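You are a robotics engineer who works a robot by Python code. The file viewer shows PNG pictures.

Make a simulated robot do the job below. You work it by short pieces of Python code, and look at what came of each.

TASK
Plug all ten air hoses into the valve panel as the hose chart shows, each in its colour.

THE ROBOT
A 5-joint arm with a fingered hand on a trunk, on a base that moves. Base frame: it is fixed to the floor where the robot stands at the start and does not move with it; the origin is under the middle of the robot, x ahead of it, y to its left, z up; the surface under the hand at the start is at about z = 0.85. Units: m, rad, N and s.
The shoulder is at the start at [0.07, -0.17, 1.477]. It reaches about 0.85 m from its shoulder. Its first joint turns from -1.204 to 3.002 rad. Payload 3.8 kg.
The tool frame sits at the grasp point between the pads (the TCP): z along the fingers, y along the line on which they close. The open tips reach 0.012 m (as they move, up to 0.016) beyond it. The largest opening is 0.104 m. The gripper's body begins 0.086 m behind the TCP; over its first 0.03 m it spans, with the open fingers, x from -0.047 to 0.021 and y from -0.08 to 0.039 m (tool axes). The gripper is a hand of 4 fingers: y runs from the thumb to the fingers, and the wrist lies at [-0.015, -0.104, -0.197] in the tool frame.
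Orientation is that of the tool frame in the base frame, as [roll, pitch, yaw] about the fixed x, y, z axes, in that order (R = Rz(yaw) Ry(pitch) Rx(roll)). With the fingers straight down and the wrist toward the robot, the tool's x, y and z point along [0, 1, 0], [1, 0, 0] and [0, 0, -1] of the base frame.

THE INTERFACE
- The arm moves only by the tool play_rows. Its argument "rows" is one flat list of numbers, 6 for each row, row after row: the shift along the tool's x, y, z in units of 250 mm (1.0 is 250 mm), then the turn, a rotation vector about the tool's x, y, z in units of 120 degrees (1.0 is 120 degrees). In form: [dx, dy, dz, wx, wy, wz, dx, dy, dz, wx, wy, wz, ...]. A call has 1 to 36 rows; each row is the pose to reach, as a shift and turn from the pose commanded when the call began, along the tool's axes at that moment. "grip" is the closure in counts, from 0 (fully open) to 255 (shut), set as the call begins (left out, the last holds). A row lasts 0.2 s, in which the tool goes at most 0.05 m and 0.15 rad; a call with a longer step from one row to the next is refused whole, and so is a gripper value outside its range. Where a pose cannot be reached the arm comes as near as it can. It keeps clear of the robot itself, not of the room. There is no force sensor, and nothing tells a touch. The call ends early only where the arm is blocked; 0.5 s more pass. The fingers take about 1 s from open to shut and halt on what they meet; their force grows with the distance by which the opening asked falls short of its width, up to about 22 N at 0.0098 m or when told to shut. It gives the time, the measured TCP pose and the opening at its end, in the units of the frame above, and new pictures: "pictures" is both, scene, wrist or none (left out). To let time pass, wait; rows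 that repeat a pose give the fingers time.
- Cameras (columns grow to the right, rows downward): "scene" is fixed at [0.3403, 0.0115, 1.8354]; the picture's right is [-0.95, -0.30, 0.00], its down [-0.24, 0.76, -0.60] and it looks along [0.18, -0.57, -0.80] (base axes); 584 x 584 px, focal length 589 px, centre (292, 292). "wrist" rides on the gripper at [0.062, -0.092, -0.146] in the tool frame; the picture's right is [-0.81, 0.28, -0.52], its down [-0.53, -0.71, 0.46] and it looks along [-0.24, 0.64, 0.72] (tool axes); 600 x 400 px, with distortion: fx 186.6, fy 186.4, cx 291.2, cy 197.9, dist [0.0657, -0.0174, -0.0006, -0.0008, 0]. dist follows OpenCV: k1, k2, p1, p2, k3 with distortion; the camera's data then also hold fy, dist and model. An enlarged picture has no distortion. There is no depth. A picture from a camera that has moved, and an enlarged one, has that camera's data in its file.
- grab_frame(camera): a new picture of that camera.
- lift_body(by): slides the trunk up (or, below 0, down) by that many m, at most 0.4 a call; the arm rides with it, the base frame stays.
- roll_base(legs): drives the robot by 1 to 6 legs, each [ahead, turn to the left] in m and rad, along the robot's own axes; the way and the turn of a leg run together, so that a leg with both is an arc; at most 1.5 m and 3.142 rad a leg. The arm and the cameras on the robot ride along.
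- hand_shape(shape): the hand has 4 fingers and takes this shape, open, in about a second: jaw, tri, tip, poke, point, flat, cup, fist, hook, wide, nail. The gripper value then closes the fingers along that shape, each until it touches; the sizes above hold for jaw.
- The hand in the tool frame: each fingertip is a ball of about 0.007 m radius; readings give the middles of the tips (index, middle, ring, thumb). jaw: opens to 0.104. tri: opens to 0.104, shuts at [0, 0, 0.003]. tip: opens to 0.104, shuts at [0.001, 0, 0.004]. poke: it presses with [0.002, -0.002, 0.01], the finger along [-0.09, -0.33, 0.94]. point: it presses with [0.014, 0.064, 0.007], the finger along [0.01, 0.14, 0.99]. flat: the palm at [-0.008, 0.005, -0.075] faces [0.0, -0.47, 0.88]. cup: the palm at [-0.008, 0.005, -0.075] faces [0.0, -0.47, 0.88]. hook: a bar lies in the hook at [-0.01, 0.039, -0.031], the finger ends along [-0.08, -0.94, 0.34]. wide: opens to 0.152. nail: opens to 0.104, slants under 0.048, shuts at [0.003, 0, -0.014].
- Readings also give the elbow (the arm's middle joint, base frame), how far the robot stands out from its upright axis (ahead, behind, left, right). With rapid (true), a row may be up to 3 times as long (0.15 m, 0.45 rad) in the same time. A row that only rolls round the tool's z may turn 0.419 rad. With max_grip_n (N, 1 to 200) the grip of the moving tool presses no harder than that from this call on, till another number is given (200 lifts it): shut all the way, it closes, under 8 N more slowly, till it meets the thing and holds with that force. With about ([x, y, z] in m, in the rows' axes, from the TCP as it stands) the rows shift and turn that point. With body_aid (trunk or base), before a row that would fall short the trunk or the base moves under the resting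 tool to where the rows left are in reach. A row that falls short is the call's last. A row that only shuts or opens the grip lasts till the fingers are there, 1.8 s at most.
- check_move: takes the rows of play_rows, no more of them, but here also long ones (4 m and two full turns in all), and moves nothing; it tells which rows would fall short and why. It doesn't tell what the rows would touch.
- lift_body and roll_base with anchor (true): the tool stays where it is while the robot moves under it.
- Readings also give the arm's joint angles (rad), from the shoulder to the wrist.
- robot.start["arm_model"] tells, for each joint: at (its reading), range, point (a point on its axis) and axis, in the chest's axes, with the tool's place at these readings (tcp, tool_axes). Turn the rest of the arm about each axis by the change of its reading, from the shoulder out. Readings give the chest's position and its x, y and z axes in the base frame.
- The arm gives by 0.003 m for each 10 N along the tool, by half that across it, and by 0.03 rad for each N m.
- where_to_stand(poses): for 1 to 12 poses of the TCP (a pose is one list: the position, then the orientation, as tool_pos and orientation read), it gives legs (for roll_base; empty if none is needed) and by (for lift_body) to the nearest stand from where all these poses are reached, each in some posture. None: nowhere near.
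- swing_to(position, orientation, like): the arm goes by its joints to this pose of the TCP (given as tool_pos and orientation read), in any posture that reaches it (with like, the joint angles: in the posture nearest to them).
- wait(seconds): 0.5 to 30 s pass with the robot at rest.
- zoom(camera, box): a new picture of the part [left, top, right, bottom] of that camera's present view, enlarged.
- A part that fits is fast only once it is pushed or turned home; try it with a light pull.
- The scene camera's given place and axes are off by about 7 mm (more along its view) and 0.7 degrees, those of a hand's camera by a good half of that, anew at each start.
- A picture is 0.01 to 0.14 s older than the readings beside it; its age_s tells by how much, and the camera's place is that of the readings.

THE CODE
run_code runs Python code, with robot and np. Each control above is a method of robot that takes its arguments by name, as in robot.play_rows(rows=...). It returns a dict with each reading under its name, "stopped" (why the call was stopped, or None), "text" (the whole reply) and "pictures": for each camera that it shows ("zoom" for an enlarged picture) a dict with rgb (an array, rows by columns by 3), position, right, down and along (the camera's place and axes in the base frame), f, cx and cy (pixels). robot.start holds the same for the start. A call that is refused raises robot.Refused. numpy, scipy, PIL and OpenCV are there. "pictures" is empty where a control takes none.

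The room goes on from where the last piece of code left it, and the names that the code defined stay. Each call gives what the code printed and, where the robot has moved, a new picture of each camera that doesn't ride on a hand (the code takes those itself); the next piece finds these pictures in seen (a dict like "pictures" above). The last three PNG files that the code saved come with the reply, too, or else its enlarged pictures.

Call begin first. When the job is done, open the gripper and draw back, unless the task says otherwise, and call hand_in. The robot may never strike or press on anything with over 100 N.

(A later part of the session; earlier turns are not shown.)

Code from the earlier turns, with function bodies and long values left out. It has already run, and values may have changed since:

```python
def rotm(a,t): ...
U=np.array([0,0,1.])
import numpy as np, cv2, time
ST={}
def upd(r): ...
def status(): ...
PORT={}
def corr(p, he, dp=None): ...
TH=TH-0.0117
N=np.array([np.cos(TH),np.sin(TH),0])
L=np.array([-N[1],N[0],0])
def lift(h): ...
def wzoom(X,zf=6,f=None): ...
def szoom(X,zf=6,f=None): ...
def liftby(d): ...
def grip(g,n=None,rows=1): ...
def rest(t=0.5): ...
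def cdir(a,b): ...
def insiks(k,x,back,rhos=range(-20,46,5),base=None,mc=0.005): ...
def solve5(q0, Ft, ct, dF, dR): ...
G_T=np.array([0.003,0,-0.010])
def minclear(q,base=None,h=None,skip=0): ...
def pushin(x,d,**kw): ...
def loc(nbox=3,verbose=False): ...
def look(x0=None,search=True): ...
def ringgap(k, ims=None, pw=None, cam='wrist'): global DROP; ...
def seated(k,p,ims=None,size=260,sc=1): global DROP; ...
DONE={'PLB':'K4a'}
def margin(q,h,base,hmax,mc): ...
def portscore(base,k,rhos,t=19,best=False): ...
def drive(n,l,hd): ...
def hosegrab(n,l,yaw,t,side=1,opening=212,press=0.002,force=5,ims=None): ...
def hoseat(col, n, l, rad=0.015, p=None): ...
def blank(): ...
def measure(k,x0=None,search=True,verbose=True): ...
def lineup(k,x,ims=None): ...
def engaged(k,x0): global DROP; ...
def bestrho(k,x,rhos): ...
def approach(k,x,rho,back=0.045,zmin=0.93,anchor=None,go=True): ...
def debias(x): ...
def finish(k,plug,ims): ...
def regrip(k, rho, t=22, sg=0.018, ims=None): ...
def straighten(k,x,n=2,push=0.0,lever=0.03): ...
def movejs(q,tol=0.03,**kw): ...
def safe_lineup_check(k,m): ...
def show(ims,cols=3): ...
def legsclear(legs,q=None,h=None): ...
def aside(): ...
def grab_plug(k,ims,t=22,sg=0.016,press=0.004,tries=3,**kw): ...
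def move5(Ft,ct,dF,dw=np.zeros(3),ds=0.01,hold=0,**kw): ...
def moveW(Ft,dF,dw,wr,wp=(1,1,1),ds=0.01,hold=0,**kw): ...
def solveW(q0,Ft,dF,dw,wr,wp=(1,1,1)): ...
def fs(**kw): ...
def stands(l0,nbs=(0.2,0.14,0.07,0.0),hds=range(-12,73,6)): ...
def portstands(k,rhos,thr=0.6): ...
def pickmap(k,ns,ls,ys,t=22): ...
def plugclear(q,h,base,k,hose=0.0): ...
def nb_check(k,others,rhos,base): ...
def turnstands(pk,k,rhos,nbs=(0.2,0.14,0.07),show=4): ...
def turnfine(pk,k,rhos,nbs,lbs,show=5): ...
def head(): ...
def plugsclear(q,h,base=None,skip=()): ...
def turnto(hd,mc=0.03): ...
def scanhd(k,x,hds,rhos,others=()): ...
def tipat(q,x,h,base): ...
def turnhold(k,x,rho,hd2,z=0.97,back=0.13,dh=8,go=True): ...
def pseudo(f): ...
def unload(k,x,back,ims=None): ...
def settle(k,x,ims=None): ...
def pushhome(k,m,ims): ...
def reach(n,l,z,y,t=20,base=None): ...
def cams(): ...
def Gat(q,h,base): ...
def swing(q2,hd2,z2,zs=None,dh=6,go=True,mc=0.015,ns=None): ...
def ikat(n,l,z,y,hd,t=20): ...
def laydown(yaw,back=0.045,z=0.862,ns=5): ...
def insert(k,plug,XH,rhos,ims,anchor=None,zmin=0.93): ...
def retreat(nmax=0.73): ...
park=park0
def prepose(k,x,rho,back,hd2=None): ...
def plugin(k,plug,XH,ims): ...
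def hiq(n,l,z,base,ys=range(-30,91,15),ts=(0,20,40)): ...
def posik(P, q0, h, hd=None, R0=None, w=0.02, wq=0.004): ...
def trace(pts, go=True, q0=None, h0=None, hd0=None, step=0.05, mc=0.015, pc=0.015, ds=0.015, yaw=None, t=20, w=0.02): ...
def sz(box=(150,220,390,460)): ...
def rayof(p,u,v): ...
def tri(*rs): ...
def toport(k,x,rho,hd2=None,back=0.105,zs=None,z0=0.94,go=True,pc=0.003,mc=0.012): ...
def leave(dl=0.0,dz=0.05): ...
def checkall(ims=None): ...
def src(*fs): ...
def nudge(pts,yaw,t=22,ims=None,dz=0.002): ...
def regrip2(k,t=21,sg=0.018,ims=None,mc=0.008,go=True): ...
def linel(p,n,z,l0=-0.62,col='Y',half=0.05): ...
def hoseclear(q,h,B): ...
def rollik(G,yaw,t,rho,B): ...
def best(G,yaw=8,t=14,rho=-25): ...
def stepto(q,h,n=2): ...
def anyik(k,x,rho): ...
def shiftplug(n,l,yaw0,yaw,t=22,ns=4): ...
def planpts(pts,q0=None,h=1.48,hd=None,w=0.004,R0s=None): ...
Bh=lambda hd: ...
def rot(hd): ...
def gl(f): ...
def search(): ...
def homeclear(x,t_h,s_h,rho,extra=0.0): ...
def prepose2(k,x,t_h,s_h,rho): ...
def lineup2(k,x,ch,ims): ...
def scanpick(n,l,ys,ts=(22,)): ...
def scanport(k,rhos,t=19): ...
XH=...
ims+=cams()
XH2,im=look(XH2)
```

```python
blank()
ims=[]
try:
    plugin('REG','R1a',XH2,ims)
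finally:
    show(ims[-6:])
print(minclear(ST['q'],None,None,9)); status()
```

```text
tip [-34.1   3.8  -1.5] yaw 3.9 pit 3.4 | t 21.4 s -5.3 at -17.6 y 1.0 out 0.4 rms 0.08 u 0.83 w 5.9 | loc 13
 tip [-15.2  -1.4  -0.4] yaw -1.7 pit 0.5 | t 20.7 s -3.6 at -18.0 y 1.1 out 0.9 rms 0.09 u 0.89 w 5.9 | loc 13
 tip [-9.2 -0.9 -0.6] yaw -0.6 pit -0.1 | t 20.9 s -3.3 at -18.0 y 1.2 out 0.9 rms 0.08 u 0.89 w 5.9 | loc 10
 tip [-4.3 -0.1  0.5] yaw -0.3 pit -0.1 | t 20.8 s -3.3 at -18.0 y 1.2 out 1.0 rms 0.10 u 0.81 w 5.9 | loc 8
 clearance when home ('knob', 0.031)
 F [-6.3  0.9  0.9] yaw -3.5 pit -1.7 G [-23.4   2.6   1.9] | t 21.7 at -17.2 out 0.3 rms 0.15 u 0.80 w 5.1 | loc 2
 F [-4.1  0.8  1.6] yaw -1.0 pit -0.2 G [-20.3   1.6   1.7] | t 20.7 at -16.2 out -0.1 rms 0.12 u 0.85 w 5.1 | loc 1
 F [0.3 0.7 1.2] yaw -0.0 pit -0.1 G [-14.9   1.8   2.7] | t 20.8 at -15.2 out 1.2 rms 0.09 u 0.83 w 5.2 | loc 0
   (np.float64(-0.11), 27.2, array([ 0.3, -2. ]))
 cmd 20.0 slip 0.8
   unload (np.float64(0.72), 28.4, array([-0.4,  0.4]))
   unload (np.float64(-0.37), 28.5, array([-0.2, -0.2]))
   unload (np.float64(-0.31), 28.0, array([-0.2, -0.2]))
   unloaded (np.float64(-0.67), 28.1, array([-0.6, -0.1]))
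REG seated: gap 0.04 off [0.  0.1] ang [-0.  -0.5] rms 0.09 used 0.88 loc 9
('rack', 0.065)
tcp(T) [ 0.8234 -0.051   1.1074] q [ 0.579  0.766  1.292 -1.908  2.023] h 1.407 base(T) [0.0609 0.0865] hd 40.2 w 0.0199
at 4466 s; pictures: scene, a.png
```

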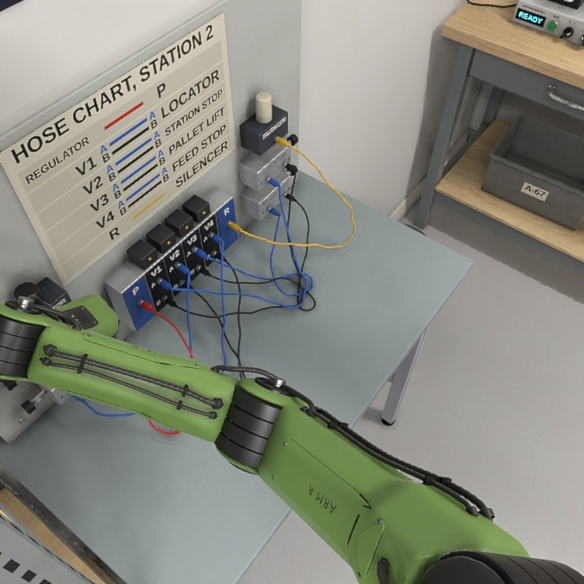

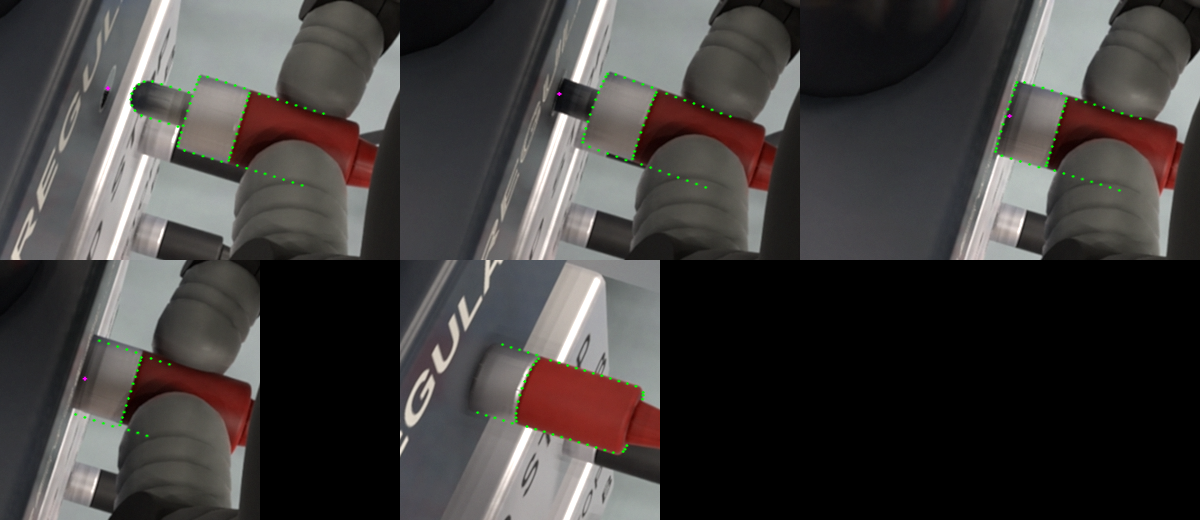

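```python
blank()
ims=[]
trace([(0.80,-0.06,1.17,1.465,None),(0.72,-0.12,1.17,1.48,36)],mc=0.008,pc=-0.005,ds=0.02,w=0.005,step=0.03)
trace([(0.62,-0.28,1.12,1.48,24)],mc=0.02,pc=0.01,ds=0.02,w=0.005)
park(); turnto(15)
order=['REG','FDA','FDB','STA','STB','P','V1A','V1B','V2A','V2B','V3A','V3B','V4A','V4B','R','SIL','LOA','LOB','PLA','PLB']
for k in order:
    print(k,DONE[k],seated(k,szoom(PORT[k]-0.012*N),ims))
show(ims,7)
```

```text
to [ 0.8  -0.06  1.17  1.46 40.21] q [ 0.39  0.81  1.5  -1.89  2.06] err 0.000 clear 0.059 reg plugs 0.042 REG yaw 2 tilt 24
  to [ 0.72 -0.12  1.17  1.48 36.  ] q [ 0.02  0.91  1.87 -1.89  2.19] err 0.000 clear 0.065 rack plugs 0.073 REG yaw 11 tilt 29
  to [ 0.62 -0.28  1.12  1.48 24.  ] q [-0.14  0.92  1.85 -1.87  2.27] err 0.000 clear 0.112 rack plugs 0.132 REG yaw -2 tilt 26
tcp(T) [ 0.4165 -0.4172  1.0123] q [-0.984  1.29   1.901 -1.257  2.185] h 1.478 base(T) [0.0612 0.0868] hd 15.3 w 0.0199
REG R1a gap 0.33 off [-0.1  0. ] ang [ 0.1 -0.4] rms 0.09 used 1.00
FDA B2b gap 0.03 off [-0.  0.] ang [-0.  -0.2] rms 0.07 used 0.94
FDB K1a gap 0.08 off [0. 0.] ang [-0.3 -0.2] rms 0.08 used 0.83
STA B1b gap 0.14 off [0. 0.] ang [-0.6  0.2] rms 0.08 used 0.89
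STB K2a gap 0.46 off [-0. -0.] ang [0.3 0.1] rms 0.06 used 0.93
P R1b gap 0.66 off [0. 0.] ang [ 0.6 -0.1] rms 0.10 used 0.98
V1A B4b gap 0.02 off [0. 0.] ang [-0.2  0.2] rms 0.16 used 0.96
V1B K3b gap 0.09 off [ 0. -0.] ang [-0.1 -0.6] rms 0.13 used 0.96
V2A B1a gap 0.14 off [0. 0.] ang [-0.4  0.5] rms 0.19 used 0.96
V2B K2b gap 0.21 off [ 0.1 -0. ] ang [-0.4 -0.1] rms 0.13 used 0.80
V3A B3a gap 0.04 off [0. 0.] ang [-0.1  0.2] rms 0.21 used 0.92
V3B K4b gap 0.42 off [-0.  0.] ang [-0.3 -0.7] rms 0.12 used 0.90
V4A B2a gap 0.03 off [ 0.1 -0. ] ang [-0.9  0.4] rms 0.14 used 0.98
V4B K1b gap 0.04 off [ 0.1 -0.1] ang [-0.8  0. ] rms 0.16 used 0.88
R Y1a gap -0.04 off [-0.  0.] ang [-0.4  0. ] rms 0.11 used 0.97
SIL Y1b gap 0.71 off [ 0. -0.] ang [-1.6  0.7] rms 0.12 used 0.98
LOA B4a gap 0.22 off [ 0.1 -0.1] ang [-1.2  0.2] rms 0.08 used 0.88
LOB K3a gap 0.08 off [-0.1  0.1] ang [-1.6  1.4] rms 0.16 used 0.83
PLA B3b gap -0.09 off [ 0. -0.] ang [-0.1  0. ] rms 0.08 used 0.82
PLB K4a gap 0.21 off [ 0.2 -0.2] ang [-1.5  0.4] rms 0.11 used 0.81
at 4493 s; pictures: scene, a.png
```

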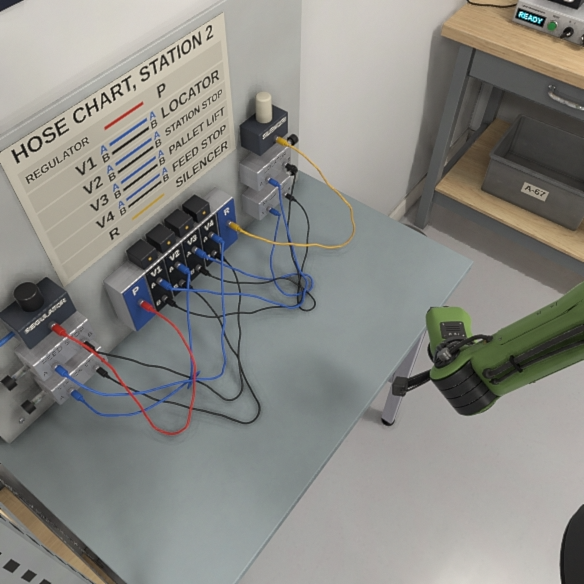

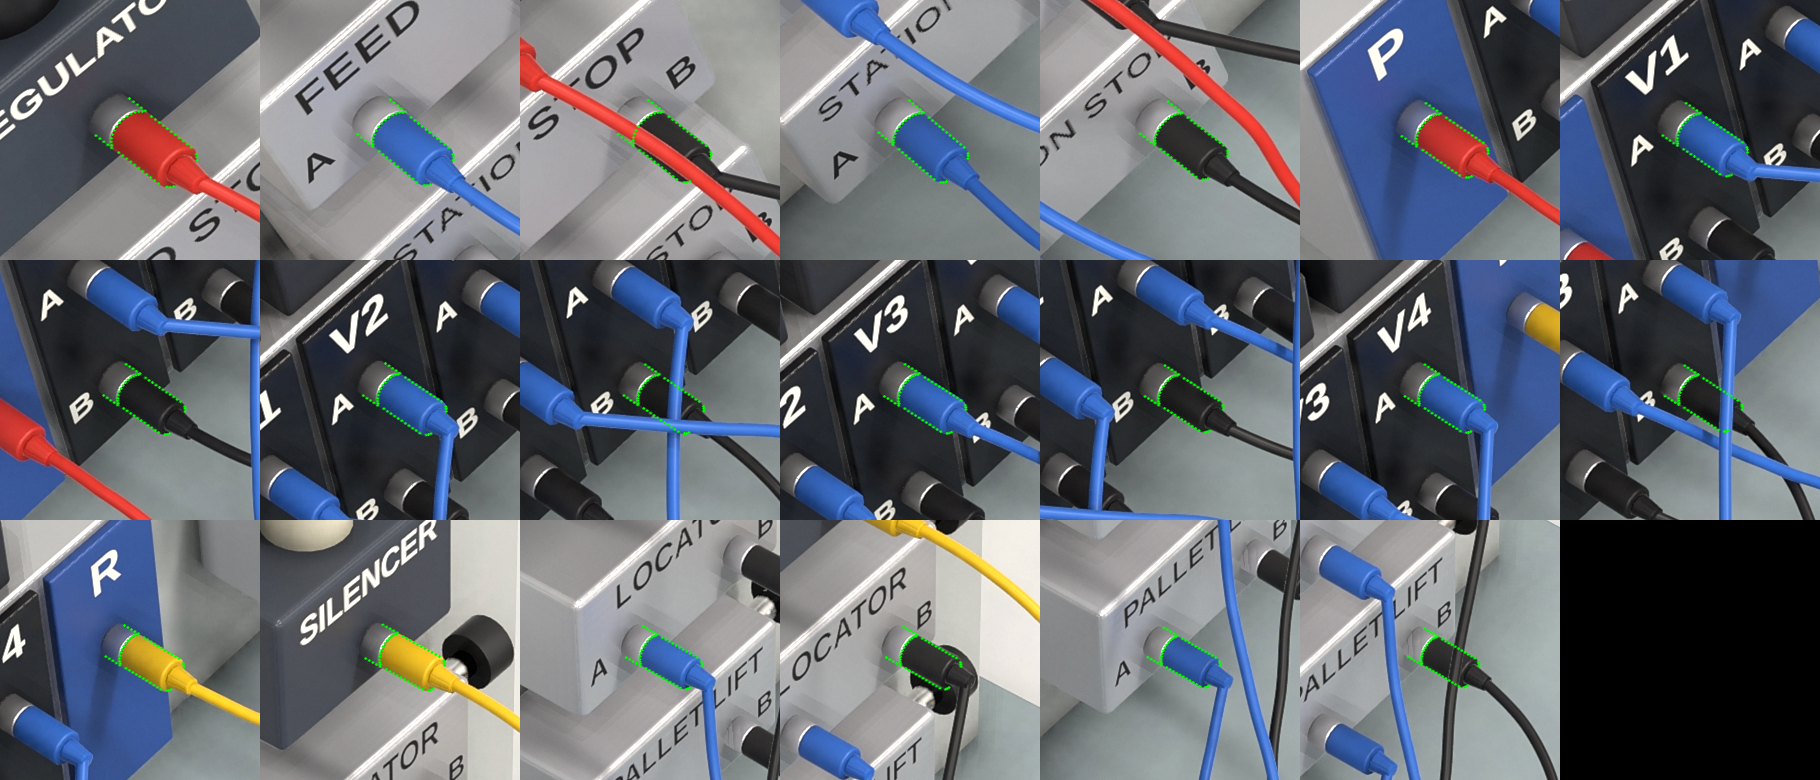

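```python
blank()
ims=[]
def survey(keys):
    fx,li=loc()
    for k in keys:
        try:
            pw=corr(wzoom(PORT[k]-0.012*N),np.zeros(6),fx); print(k,seated(k,pw,ims),'loc',li['n'],'dist %.2f'%np.linalg.norm(pw['position']-PORT[k]))
        except Exception as e: print(k,repr(e))
trace([(0.60,-0.38,1.10,1.48,18),(0.77,-0.36,1.06,1.44,22)],mc=0.02,pc=0.01,ds=0.02,w=0.01,yaw=0,t=20,step=0.08)
survey(['V2A','V2B','V3A','V3B','V4A','V4B','R','V1A','V1B'])
trace([(0.77,-0.245,1.07,1.45,30)],mc=0.02,pc=0.01,ds=0.02,w=0.01,yaw=0,t=20,step=0.06)
survey(['P','V1A','V1B','V2A','V2B'])
show(ims,7)
```

```text
to [ 0.6  -0.38  1.1   1.48 18.  ] q [-0.43  1.11  1.77 -1.36  2.5 ] err 0.000 clear 0.174 table plugs 0.243 V4A yaw 8 tilt 34
  to [ 0.77 -0.36  1.06  1.44 22.  ] q [ 0.39  0.82  1.04 -1.23  1.84] err 0.000 clear 0.111 isl plugs 0.077 V3A yaw 1 tilt 25
V2A gap 1.07 off [0.2 1.4] ang [-1.  -1.9] rms 0.19 used 1.00 loc 16 dist 0.24
V2B gap -0.04 off [ 0.1 -0. ] ang [0.1 0. ] rms 0.11 used 0.83 loc 16 dist 0.29
V3A gap 0.30 off [0.1 0.3] ang [-1.  -1.7] rms 0.15 used 0.98 loc 16 dist 0.25
V3B gap -0.05 off [ 0.  -0.1] ang [0.7 0.6] rms 0.09 used 1.00 loc 16 dist 0.30
V4A gap -0.03 off [0.  0.1] ang [-1.2 -0.5] rms 0.14 used 0.99 loc 16 dist 0.27
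V4B gap -0.26 off [ 0.1 -0.1] ang [-0.1  1.1] rms 0.11 used 1.00 loc 16 dist 0.31
R gap -0.20 off [-0.1  0. ] ang [ 0.2 -0. ] rms 0.10 used 0.95 loc 16 dist 0.30
V1A gap 1.02 off [0.  1.1] ang [-0.1 -4.1] rms 0.17 used 1.00 loc 16 dist 0.24
V1B gap -0.07 off [0.  0.1] ang [-0.  -0.8] rms 0.12 used 0.66 loc 16 dist 0.29
  to [ 0.77 -0.24  1.07  1.45 30.  ] q [ 0.31  0.81  1.23 -1.57  1.94] err 0.000 clear 0.080 sol plugs 0.063 V2A yaw -0 tilt 19
P gap 0.28 off [-0.  0.] ang [0.5 0.1] rms 0.08 used 0.99 loc 12 dist 0.25
V1A gap 0.20 off [0.1 0.2] ang [-1.1 -1.4] rms 0.15 used 0.96 loc 12 dist 0.26
V1B gap -0.08 off [-0.1  0.1] ang [-0.2 -0.1] rms 0.07 used 1.00 loc 12 dist 0.31
V2A gap 0.34 off [0.  0.1] ang [-1.7 -1.5] rms 0.17 used 0.89 loc 12 dist 0.28
V2B gap -0.18 off [-0.  -0.1] ang [0.2 1.3] rms 0.07 used 1.00 loc 12 dist 0.32
at 4513 s; pictures: scene, a.png
```

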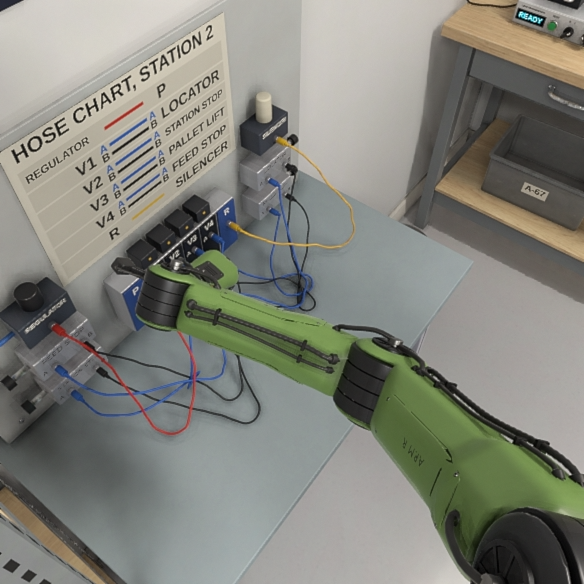

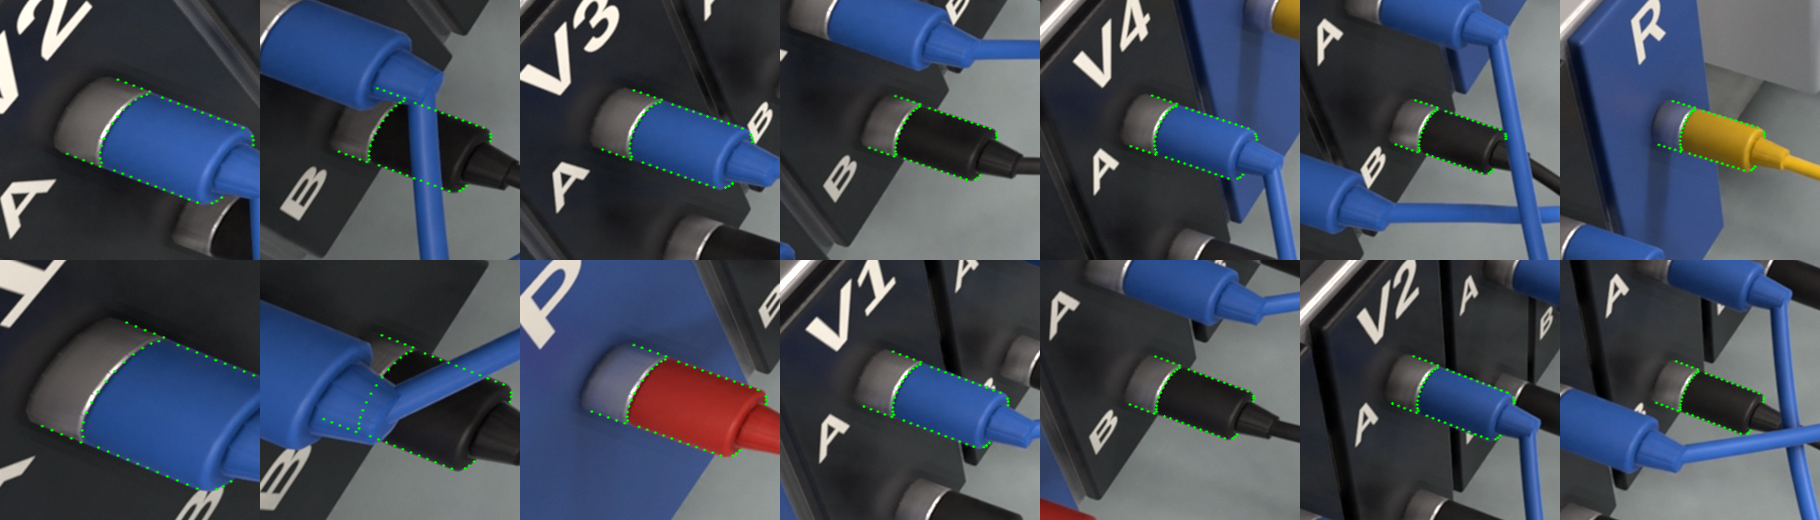

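```python
blank()
ims=[]
trace([(0.73,-0.22,1.14,1.48,32),(0.74,-0.09,1.15,1.48,38)],mc=0.02,pc=0.01,ds=0.02,w=0.01,yaw=0,t=20,step=0.06)
survey(['REG','FDA','FDB','STA','STB','P','V1A'])
trace([(0.62,-0.28,1.12,1.48,24)],mc=0.02,pc=0.01,ds=0.02,w=0.005)
park()
show(ims,7)
```

```text
to [ 0.73 -0.22  1.14  1.48 32.  ] q [ 0.17  0.88  1.53 -1.85  2.05] err 0.000 clear 0.108 sol plugs 0.095 V1A yaw -0 tilt 21
  to [ 0.74 -0.09  1.15  1.48 38.  ] q [ 0.12  0.83  1.74 -1.89  2.19] err 0.000 clear 0.087 rack plugs 0.098 REG yaw 6 tilt 27
REG gap 0.32 off [0.  0.1] ang [ 0.1 -0.4] rms 0.07 used 1.00 loc 13 dist 0.26
FDA gap 0.07 off [0.  0.1] ang [-0.1 -0.8] rms 0.10 used 0.96 loc 13 dist 0.32
FDB gap -0.03 off [0. 0.] ang [-0.4 -0.6] rms 0.11 used 0.79 loc 13 dist 0.33
STA gap 0.03 off [0. 0.] ang [-0.6  0.1] rms 0.08 used 0.98 loc 13 dist 0.40
STB gap 0.13 off [ 0.1 -0.1] ang [0.7 1. ] rms 0.10 used 0.92 loc 13 dist 0.41
P gap 0.64 off [ 0. -0.] ang [-0.4 -0.1] rms 0.13 used 0.78 loc 13 dist 0.40
V1A gap 0.21 off [0.  0.1] ang [-1.4 -0.4] rms 0.20 used 0.90 loc 13 dist 0.42
  to [ 0.62 -0.28  1.12  1.48 24.  ] q [-0.13  0.91  1.84 -1.88  2.29] err 0.000 clear 0.085 rack plugs 0.099 REG yaw -4 tilt 26
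at 4537 s; pictures: scene, a.png
```

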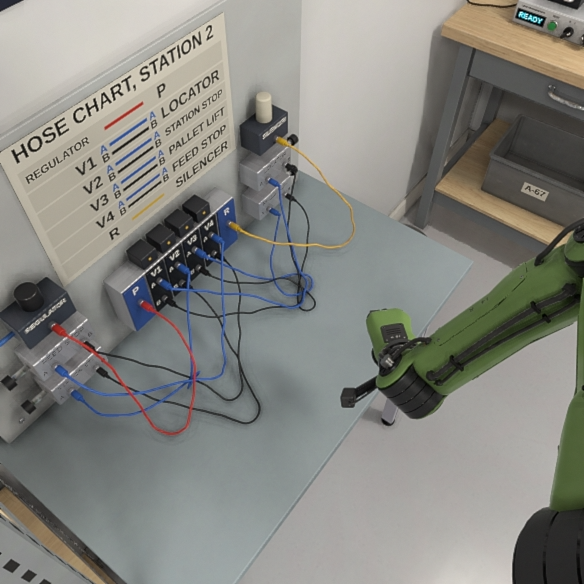

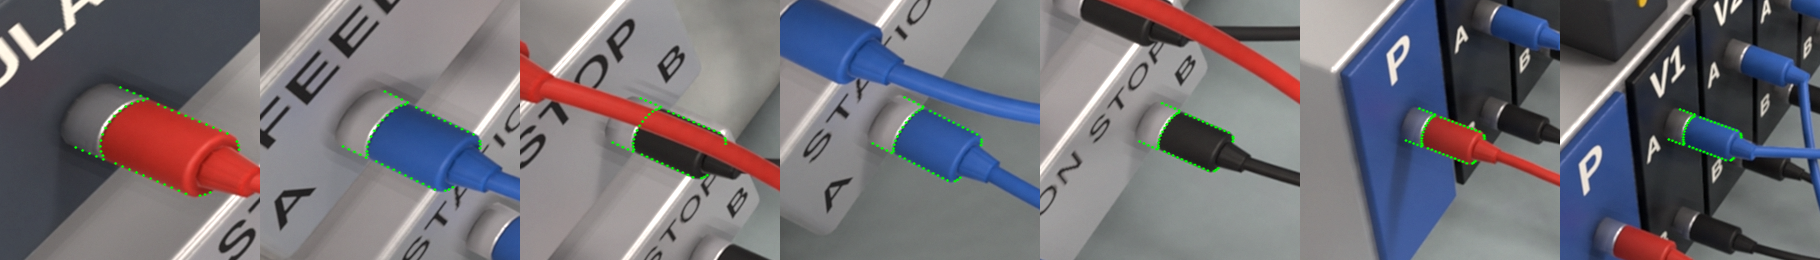

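```python
blank()
def xre(t,sg): return np.r_[np.array([0.003,-0.001,-0.0125])+sg*cdir(np.radians(t),0),np.radians(t),0]
for t in (30,35):
    print('t',t); scanhd('P',xre(t,0.020),range(38,50,2),[-12,-8],others=['V1A','REG','FDB'])
```

```text
t 30
40 -8 [ 0.42  1.01  1.19 -1.57  1.99] 1.237 m 1.00 ('reg', 0.021) [('V1A', -0.002), ('REG', 0.014), ('FDB', 0.0528)]
42 -12 [ 0.35  1.06  1.21 -1.59  2.01] 1.228 m 1.00 ('reg', 0.021) [('V1A', -0.0012), ('REG', 0.0015), ('FDB', 0.0469)]
42 -8 [ 0.32  0.99  1.08 -1.43  2.1 ] 1.301 m 1.00 ('reg', 0.021) [('V1A', -0.002), ('REG', 0.0141), ('FDB', 0.0528)]
44 -12 [ 0.25  1.03  1.11 -1.47  2.13] 1.289 m 1.00 ('reg', 0.021) [('V1A', -0.0013), ('REG', 0.0015), ('FDB', 0.0469)]
44 -8 [ 0.27  0.97  0.99 -1.34  2.16] 1.339 m 1.00 ('reg', 0.021) [('V1A', -0.002), ('REG', 0.0141), ('FDB', 0.0528)]
46 -12 [ 0.2   1.02  1.02 -1.38  2.19] 1.327 m 1.00 ('reg', 0.021) [('V1A', -0.0013), ('REG', 0.0015), ('FDB', 0.0469)]
46 -8 [ 0.23  0.96  0.9  -1.26  2.22] 1.369 m 1.00 ('reg', 0.021) [('V1A', -0.0021), ('REG', 0.0141), ('FDB', 0.0528)]
48 -12 [ 0.16  1.01  0.93 -1.3   2.25] 1.356 m 1.00 ('reg', 0.021) [('V1A', -0.0013), ('REG', 0.0015), ('FDB', 0.0469)]
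48 -8 [ 0.21  0.96  0.8  -1.18  2.26] 1.392 m 1.00 ('reg', 0.021) [('V1A', -0.0021), ('REG', 0.0141), ('FDB', 0.0529)]
t 35
40 -8 [ 0.32  1.02  1.23 -1.49  2.12] 1.253 m 1.00 ('reg', 0.034) [('V1A', -0.0022), ('REG', 0.0164), ('FDB', 0.0537)]
42 -12 [ 0.25  1.07  1.24 -1.52  2.15] 1.245 m 1.00 ('reg', 0.034) [('V1A', -0.0013), ('REG', 0.0055), ('FDB', 0.0489)]
42 -8 [ 0.24  1.    1.14 -1.39  2.21] 1.301 m 1.00 ('reg', 0.034) [('V1A', -0.0022), ('REG', 0.0164), ('FDB', 0.0537)]
44 -12 [ 0.17  1.05  1.17 -1.43  2.24] 1.291 m 1.00 ('reg', 0.034) [('V1A', -0.0013), ('REG', 0.0055), ('FDB', 0.0489)]
44 -8 [ 0.18  0.99  1.06 -1.31  2.28] 1.335 m 1.00 ('reg', 0.034) [('V1A', -0.0022), ('REG', 0.0164), ('FDB', 0.0537)]
46 -12 [ 0.11  1.04  1.09 -1.35  2.31] 1.324 m 1.00 ('reg', 0.034) [('V1A', -0.0014), ('REG', 0.0055), ('FDB', 0.049)]
46 -8 [ 0.14  0.99  0.98 -1.24  2.33] 1.362 m 1.00 ('reg', 0.034) [('V1A', -0.0022), ('REG', 0.0164), ('FDB', 0.0537)]
48 -12 [ 0.07  1.03  1.01 -1.28  2.37] 1.351 m 1.00 ('reg', 0.034) [('V1A', -0.0014), ('REG', 0.0055), ('FDB', 0.049)]
48 -8 [ 0.11  0.98  0.9  -1.17  2.38] 1.385 m 1.00 ('reg', 0.034) [('V1A', -0.0022), ('REG', 0.0164), ('FDB', 0.0537)]
at 4537 s; pictures: a.png
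```

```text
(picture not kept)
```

```python
blank()
xr_=xre(35,0.020); ct_=cdir(*xr_[3:]); b=ST['base']; B=(b[0],b[1],TH+np.radians(44))
r__,qh,hh=max(insiks('P',xr_,0.0,rhos=[-7],base=B,mc=0.003),key=lambda s:margin(s[1],s[2],B,1.48,0.003))
Rz_=rotm(U,np.radians(head()-44)); qa=qh
for s in range(4): qa=solve5(qa,xr_[:3],ct_,Rz_@(-0.035*N+0.022*U)/4,np.eye(3))
qb=qa
for s in range(4): qb=solve5(qb,xr_[:3],ct_,Rz_@(-0.04*N-0.04*L+0.01*U)/4,np.eye(3))
print(qa.round(2),qb.round(2),hh,Gat(qa,hh,B),Gat(qb,hh,B))
for q_ in (qb,(qa+qb)/2,qa): print(minclear(q_,B,hh),plugsclear(q_,hh,B),plugclear(q_,hh,B,'REG',0.05))
grip(207,200)
swing(qb,44,Gat(qb,hh,B)[2],zs=1.04,dh=5)
lift(hh); movejs(qa,ds=0.012,da=0.06); rest()
show([cams()[1],sz([30,270,230,470])])
regrip2('P',t=35,sg=0.020,go=False)
```

```text
[-0.01  1.05  1.29 -1.47  2.37] [-0.28  1.16  1.43 -1.56  2.51] 1.3450685013910493 [ 0.8319 -0.1985  1.0073] [ 0.7919 -0.2388  1.0176]
('isl', 0.086) (np.float64(0.0365), 'P') (np.float64(0.0321), 11)
('isl', 0.067) (np.float64(0.0194), 'P') (np.float64(0.017), 11)
('isl', 0.046) (np.float64(0.0087), 'P') (np.float64(0.0103), 11)
  hd 28 h 1.473 clear 0.162 plugs 0.239 V4A G [ 0.52 -0.32  1.02] .. [ 0.57 -0.34  1.04]
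  hd 32 h 1.445 clear 0.172 plugs 0.177 V3A G [ 0.6  -0.31  1.04] .. [ 0.64 -0.33  1.04]
  hd 36 h 1.417 clear 0.170 plugs 0.127 V3A G [ 0.67 -0.29  1.04] .. [ 0.7  -0.3   1.04]
  hd 40 h 1.390 clear 0.126 plugs 0.081 V1A G [ 0.73 -0.26  1.04] .. [ 0.75 -0.27  1.04]
  hd 44 h 1.345 clear 0.086 plugs 0.037 P G [ 0.77 -0.23  1.04] .. [ 0.79 -0.24  1.02]
tcp(T) [ 0.7963 -0.2404  1.0082] q [-0.288  1.159  1.421 -1.553  2.512] h 1.348 base(T) [0.0627 0.0874] hd 44.3 w 0.0199
  [19.2 -1.8 -7.7] [-0.   0.1  0.1] 5 ('reg', 0.048) (np.float64(0.0035), 'V1A')
  [ 27.2  -1.8 -19.7] [-0.   0.1  0.1] 5 ('reg', 0.04) (np.float64(-0.0019), 'V1A')
  [ 33.2  -1.8 -19.7] [0.  0.1 0.1] 5 ('reg', 0.034) (np.float64(-0.0023), 'V1A')
at 4558 s; pictures: scene, a.png
```

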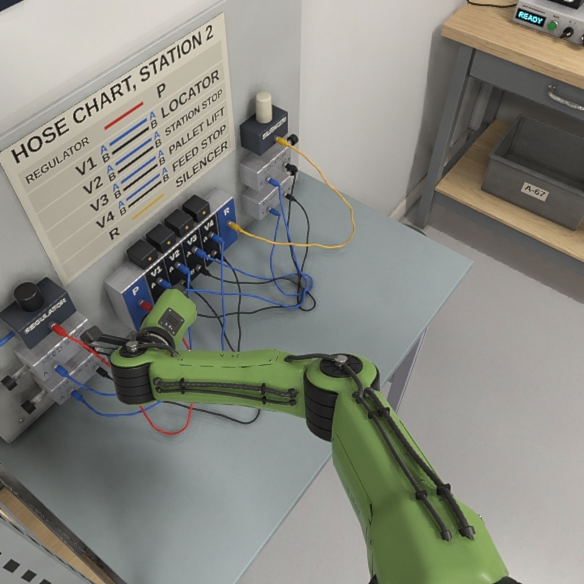

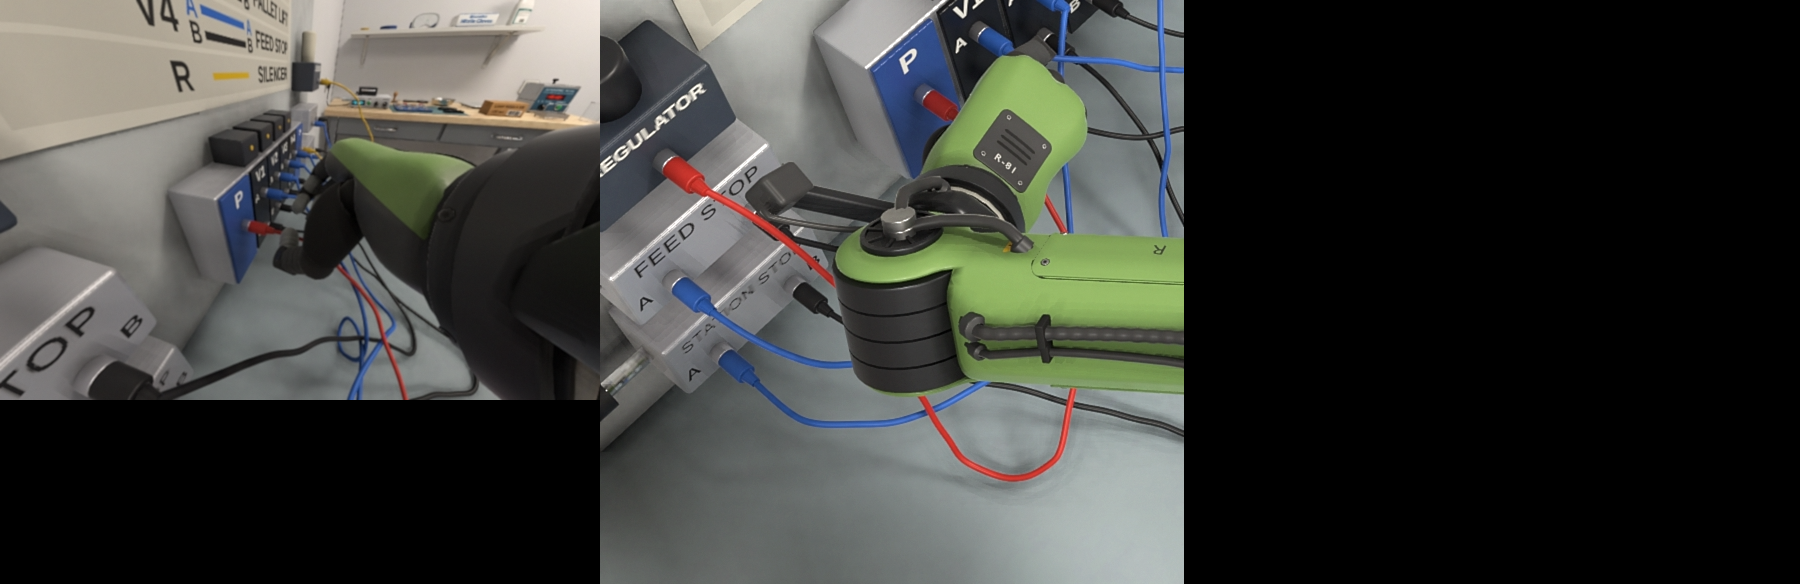

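```python
blank()
ims=[]
def release_up(x,opening=208):
    grip(opening,200); rest(); ct=cdir(*x[3:]); up=-ST['R'][:,2]; up=up-(up@N)*N; up/=np.linalg.norm(up)
    move5(G_T,ct,0.016*up-0.002*N); move5(G_T,ct,0.006*up-0.03*N); rest()
try:
    survey(['P','V1A'])
    x=regrip2('P',t=35,sg=0.020,ims=ims)
    print('REG plug',plugclear(ST['q'],ST['cp'][2],ST['base'],'REG'))
    straighten('P',x,1); pushin(x,0.005*N); print('pressed',ringgap('P')); pushin(x,0.003*N); print('pressed',ringgap('P'))
    pushin(x,-0.007*N); print('eased',ringgap('P'))
    pushin(x,-0.004*N); print('pulled',ringgap('P',ims))
    pushin(x,0.009*N); print('pressed',ringgap('P')); straighten('P',x,1); pushin(x,-0.004*N); print('eased',ringgap('P'),ST['w'])
    release_up(x); survey(['P','V1A'])
finally: show(ims,4)
```

```text
P gap 0.65 off [0.1 0.1] ang [-1.6 -0.7] rms 0.13 used 0.95 loc 5 dist 0.20
V1A gap 0.05 off [0.1 0.1] ang [-1.1 -0.8] rms 0.13 used 0.92 loc 5 dist 0.23
  [19.2 -1.8 -7.7] [-0.   0.1  0.1] 5 ('reg', 0.048) (np.float64(0.0035), 'V1A')
  [  9.2  -1.  -11.9] [-0.  -0.1 -0.1] 2 ('reg', 0.04) (np.float64(-0.0026), 'V1A')
  [ 6.2 -1.2  0.6] [-0.   0.2 -0.1] 3 ('reg', 0.034) (np.float64(-0.0022), 'V1A')
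  err [ 0.2 -0.1  0.9] 2 (np.float64(0.26), 26.5, array([0. , 0.4]))
  w 0.0056 (np.float64(0.4), 24.1, array([ 0.2, -0.4]))
REG plug (np.float64(0.017), 11)
   (np.float64(0.4), 25.1, array([ 0.2, -0.5]))
pressed (np.float64(0.16), 23.2, array([ 1.7, -0.9]))
pressed (np.float64(0.25), 19.2, array([ 2.1, -0.2]))
eased (np.float64(-0.07), 25.4, array([ 0.3, -1.3]))
pulled (np.float64(0.06), 24.2, array([-1.7, -0.3]))
pressed (np.float64(0.19), 23.0, array([ 0.2, -1. ]))
   (np.float64(0.21), 22.6, array([ 0.1, -1.1]))
eased (np.float64(0.01), 25.3, array([-0.9, -0.7])) 0.0056
P gap 0.07 off [0.  0.1] ang [-0.4 -0.3] rms 0.10 used 0.91 loc 5 dist 0.20
V1A gap -0.09 off [0.  0.1] ang [-0.1 -0.4] rms 0.13 used 0.91 loc 5 dist 0.23
at 4580 s; pictures: scene, a.png
```

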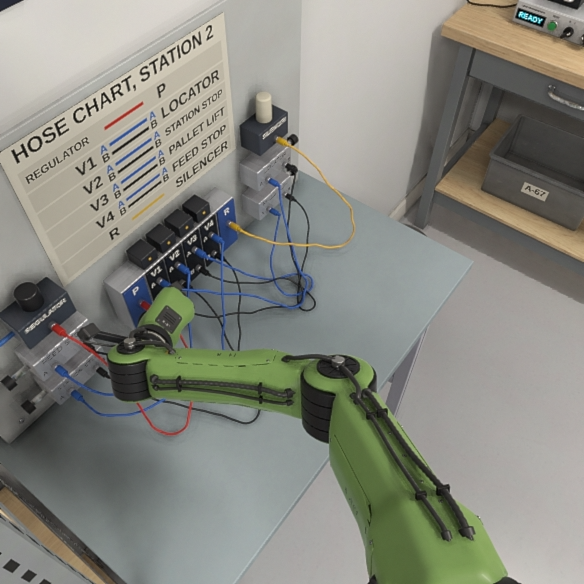

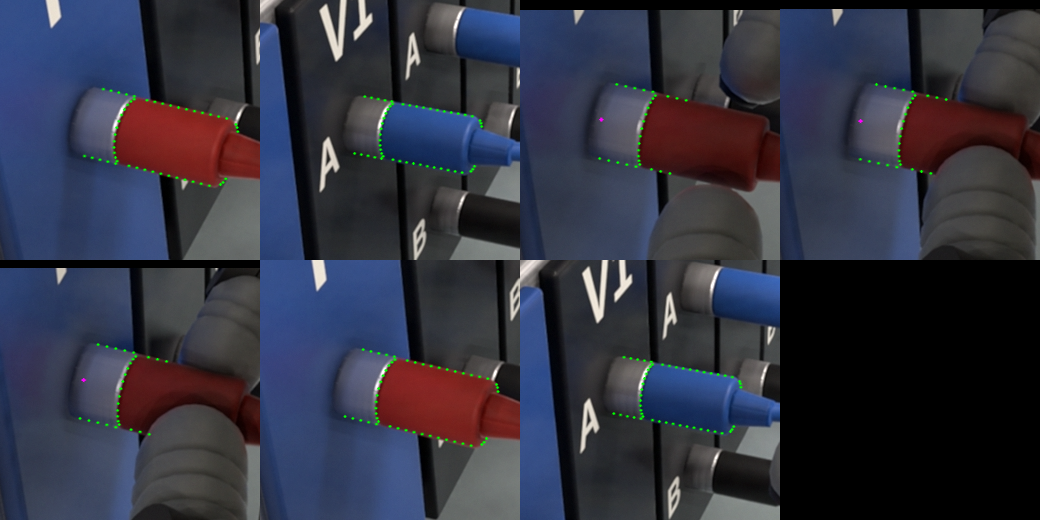

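```python
blank()
ims=[]
movejs(qa,ds=0.012,da=0.06); movejs(qb,ds=0.012,da=0.06); rest()
trace([(0.74,-0.25,1.12,1.45,40)],mc=0.015,pc=0.008,ds=0.02,w=0.01,yaw=0,t=22)
def gopre(k,t,rho,hd,sg=0.019,zs=None):
    x=xre(t,sg); ct=cdir(*x[3:]); b=ST['base']; B=(b[0],b[1],TH+np.radians(hd))
    _,qa,hh=max(insiks(k,x,0.0,rhos=[rho],base=B,mc=0.003),key=lambda s:margin(s[1],s[2],B,1.46,0.003))
    Rz=rotm(U,np.radians(head()-hd))
    for s in range(4): qa=solve5(qa,x[:3],ct,Rz@(-0.035*N+0.022*U)/4,np.eye(3))
    z=Gat(qa,hh,B)[2]; print(qa.round(2),hh,z)
    grip(207,200); swing(qa,hd,z,zs=z+0.02 if zs is None else zs,dh=5); lift(hh); rest()
def repress(k,t,sg=0.019):
    survey([k])
    x=regrip2(k,t=t,sg=sg,ims=ims)
    straighten(k,x,1); pushin(x,0.005*N); print('pressed',ringgap(k)); pushin(x,0.003*N); print('pressed',ringgap(k))
    pushin(x,-0.007*N); print('eased',ringgap(k))
    pushin(x,-0.004*N); print('pulled',ringgap(k,ims))
    pushin(x,0.009*N); straighten(k,x,1); pushin(x,-0.004*N); print('eased',ringgap(k),ST['w'])
    release_up(x); survey([k])
scanhd('REG',xre(22,0.019),[38,39,40,41,42],[8,11,14])
```

```text
to [ 0.74 -0.25  1.12  1.45 40.  ] q [-0.05  1.04  1.44 -1.86  2.28] err 0.000 clear 0.086 isl plugs 0.050 P yaw -0 tilt 33
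38 14 [ 0.69  0.66  0.88 -1.48  2.  ] 1.466 m 0.23 ('knob', 0.035) []
40 11 [ 0.79  0.77  1.12 -1.82  1.89] 1.33 m 0.27 ('knob', 0.035) []
40 11 [ 0.67  0.71  0.98 -1.58  2.  ] 1.435 m 0.74 ('knob', 0.035) []
42 8 [ 0.71  0.8   1.12 -1.78  1.93] 1.354 m 0.39 ('knob', 0.035) []
42 8 [ 0.66  0.77  1.06 -1.69  1.98] 1.398 m 0.71 ('knob', 0.035) []
at 4594 s; pictures: scene, a.png
```

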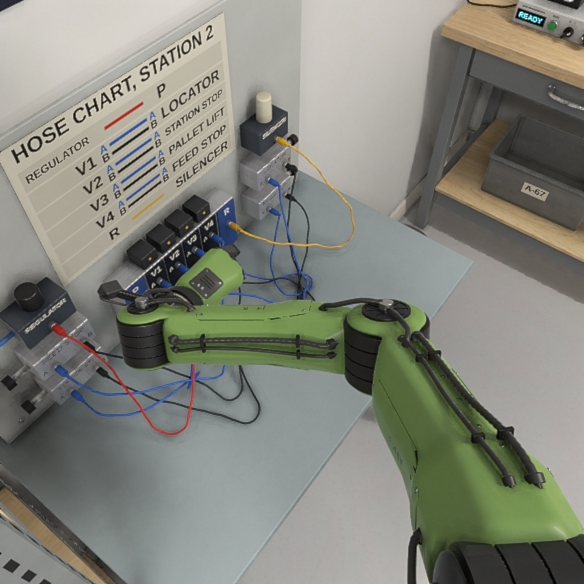

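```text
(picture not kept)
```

```python
blank()
ims=[]
def gopre(k,t,rho,hd,sg=0.019,zs=None):
    x=xre(t,sg); ct=cdir(*x[3:]); b=ST['base']; B=(b[0],b[1],TH+np.radians(hd))
    _,qa,hh=max(insiks(k,x,0.0,rhos=[rho],base=B,mc=0.003),key=lambda s:margin(s[1],s[2],B,1.48,0.003))
    Rz=rotm(U,np.radians(head()-hd))
    for s in range(4): qa=solve5(qa,x[:3],ct,Rz@(-0.035*N+0.022*U)/4,np.eye(3))
    z=Gat(qa,hh,B)[2]; print(qa.round(2),hh,z)
    grip(207,200); swing(qa,hd,z,zs=z+0.02 if zs is None else zs,dh=5,pc=0.005); lift(hh); rest()
try:
    gopre('REG',22,11,40)
    repress('REG',22)
finally: show(ims,4)
```

```text
[ 0.54  0.74  1.25 -1.77  2.03] 1.43536553696153 1.1166256579122766
  hd 40 h 1.477 clear 0.121 plugs 0.114 REG G [ 0.74 -0.25  1.15] .. [ 0.77 -0.19  1.14]
  hd 40 h 1.475 clear 0.077 plugs 0.054 REG G [ 0.77 -0.19  1.14] .. [ 0.8  -0.13  1.14]
  hd 40 h 1.435 clear 0.045 plugs 0.011 REG G [ 0.8  -0.13  1.14] .. [ 0.83 -0.05  1.12]
tcp(T) [ 0.831  -0.0445  1.105 ] q [ 0.531  0.737  1.253 -1.77   2.035] h 1.439 base(T) [0.0608 0.0879] hd 40.0 w 0.0193
REG gap 0.01 off [0. 0.] ang [-0.2 -0.3] rms 0.10 used 0.94 loc 10 dist 0.20
  [22.5 -0.6 -5.8] [ 0.  -0.2 -0.1] 10 ('knob', 0.052) (np.float64(0.0798), 'FDB')
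  [  7.6  -0.3 -12. ] [-0.   0.2  0.1] 8 ('knob', 0.041) (np.float64(0.0673), 'FDB')
  [ 5.9 -0.9 -0.8] [-0.   0.1 -0.1] 5 ('knob', 0.035) (np.float64(0.0669), 'FDB')
  err [ 1.   0.4 -0.6] 3 (np.float64(-0.09), 26.1, array([0.1, 0.2]))
  w 0.0043 (np.float64(-0.16), 25.0, array([0.9, 0.1]))
   (np.float64(-0.14), 25.2, array([ 0.8, -0.1]))
pressed (np.float64(0.12), 27.3, array([1.4, 0.3]))
pressed (np.float64(-0.06), 28.5, array([1.5, 0. ]))
eased (np.float64(-0.06), 28.7, array([0.5, 0.7]))
pulled (np.float64(-0.06), 26.7, array([0., 1.]))
   (np.float64(-0.03), 26.0, array([1.1, 1. ]))
eased (np.float64(-0.03), 27.1, array([-0.2,  0.7])) 0.0049
REG gap 0.08 off [0. 0.] ang [-1.2  0. ] rms 0.11 used 0.92 loc 9 dist 0.20
at 4625 s; pictures: scene, a.png
```

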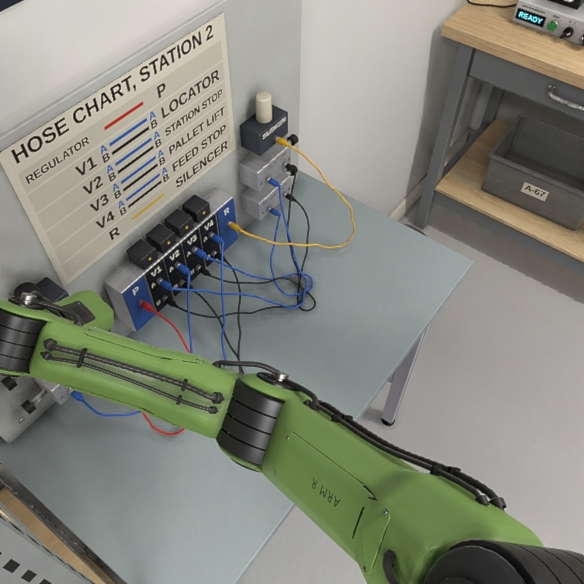

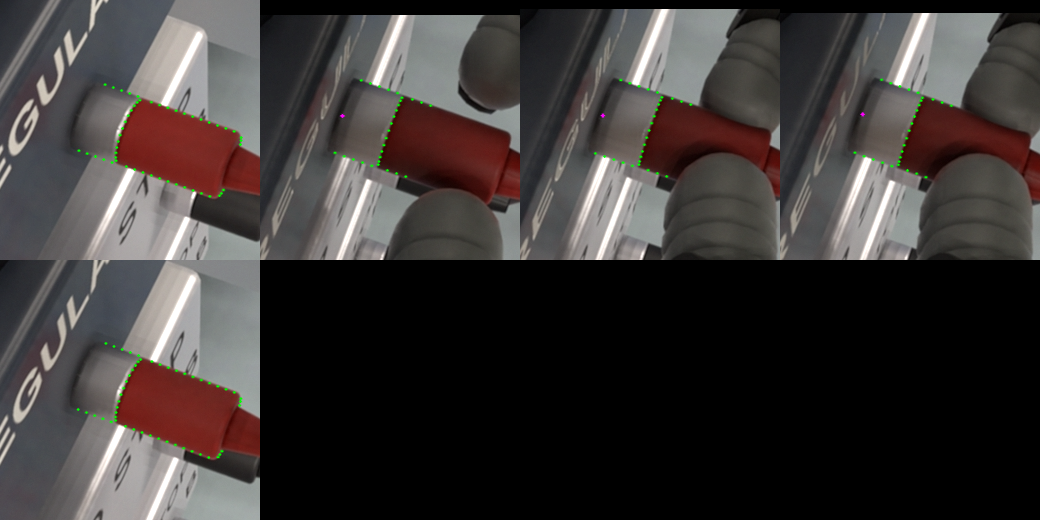

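```python
blank()
ims=[]
trace([(0.80,-0.06,1.165,1.475,None),(0.72,-0.12,1.17,1.48,36)],mc=0.008,pc=-0.005,ds=0.02,w=0.005,step=0.03)
trace([(0.62,-0.28,1.12,1.48,24)],mc=0.02,pc=0.01,ds=0.02,w=0.005)
park(); drive(0.19,-0.03,12)
scanhd('SIL',xre(22,0.019),[10,12,14],[-5,0,5],others=['LOA'])
```

```text
to [ 0.8  -0.06  1.16  1.48 39.98] q [ 0.42  0.78  1.44 -1.89  2.04] err 0.000 clear 0.040 reg plugs 0.025 REG yaw 0 tilt 21
  to [ 0.72 -0.12  1.17  1.48 36.  ] q [ 0.01  0.91  1.87 -1.89  2.17] err 0.000 clear 0.066 rack plugs 0.066 REG yaw 13 tilt 28
  to [ 0.62 -0.28  1.12  1.48 24.  ] q [-0.15  0.92  1.85 -1.86  2.24] err 0.000 clear 0.102 rack plugs 0.130 REG yaw -0 tilt 25
legs [[0.0, -0.068], [-0.102, 0.0], [0.0, -0.698], [0.239, 0.0], [0.0, 0.559]] 0.16576698389058164
tcp(T) [ 0.5017 -0.5675  1.015 ] q [-0.998  1.297  1.897 -1.25   2.199] h 1.481 base(T) [ 0.1901 -0.0353] hd 10.6 w 0.0205
10 0 [ 0.91  0.82  1.03 -1.51  1.32] 1.273 m 1.00 ('muf', 0.034) [('LOA', 0.0717)]
10 0 [ 0.73  0.76  0.88 -1.25  1.46] 1.4 m 1.00 ('muf', 0.034) [('LOA', 0.0717)]
10 5 [ 1.1   0.82  0.94 -1.6   1.23] 1.218 m 0.99 ('muf', 0.034) [('LOA', 0.0729)]
12 0 [ 1.    0.88  1.04 -1.6   1.26] 1.222 m 1.00 ('muf', 0.034) [('LOA', 0.0717)]
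12 0 [ 0.68  0.76  0.76 -1.1   1.52] 1.454 m 0.43 ('muf', 0.034) [('LOA', 0.0717)]
12 5 [ 1.14  0.87  0.94 -1.64  1.2 ] 1.193 m 0.87 ('muf', 0.034) [('LOA', 0.0729)]
14 -5 [ 0.89  0.93  1.12 -1.58  1.31] 1.226 m 1.00 ('muf', 0.034) [('LOA', 0.0705)]
14 -5 [ 0.59  0.84  0.95 -1.23  1.55] 1.41 m 1.00 ('muf', 0.034) [('LOA', 0.0705)]
14 0 [ 1.05  0.93  1.03 -1.64  1.23] 1.191 m 0.87 ('muf', 0.034) [('LOA', 0.0717)]
14 5 [ 1.17  0.92  0.94 -1.67  1.18] 1.173 m 0.78 ('muf', 0.034) [('LOA', 0.0729)]
at 4657 s; pictures: scene, a.png
```

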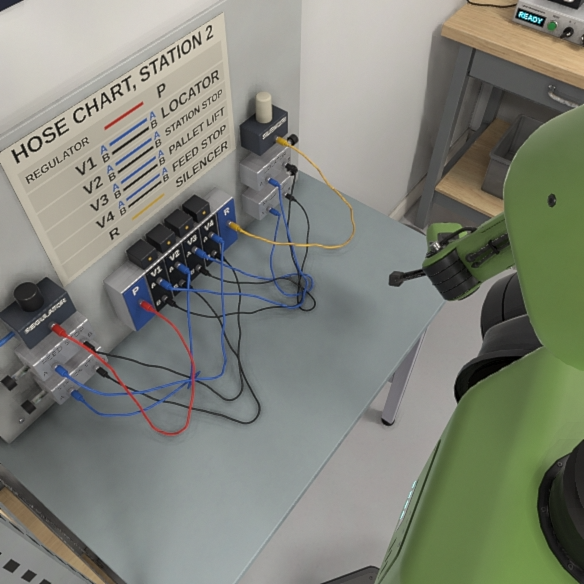

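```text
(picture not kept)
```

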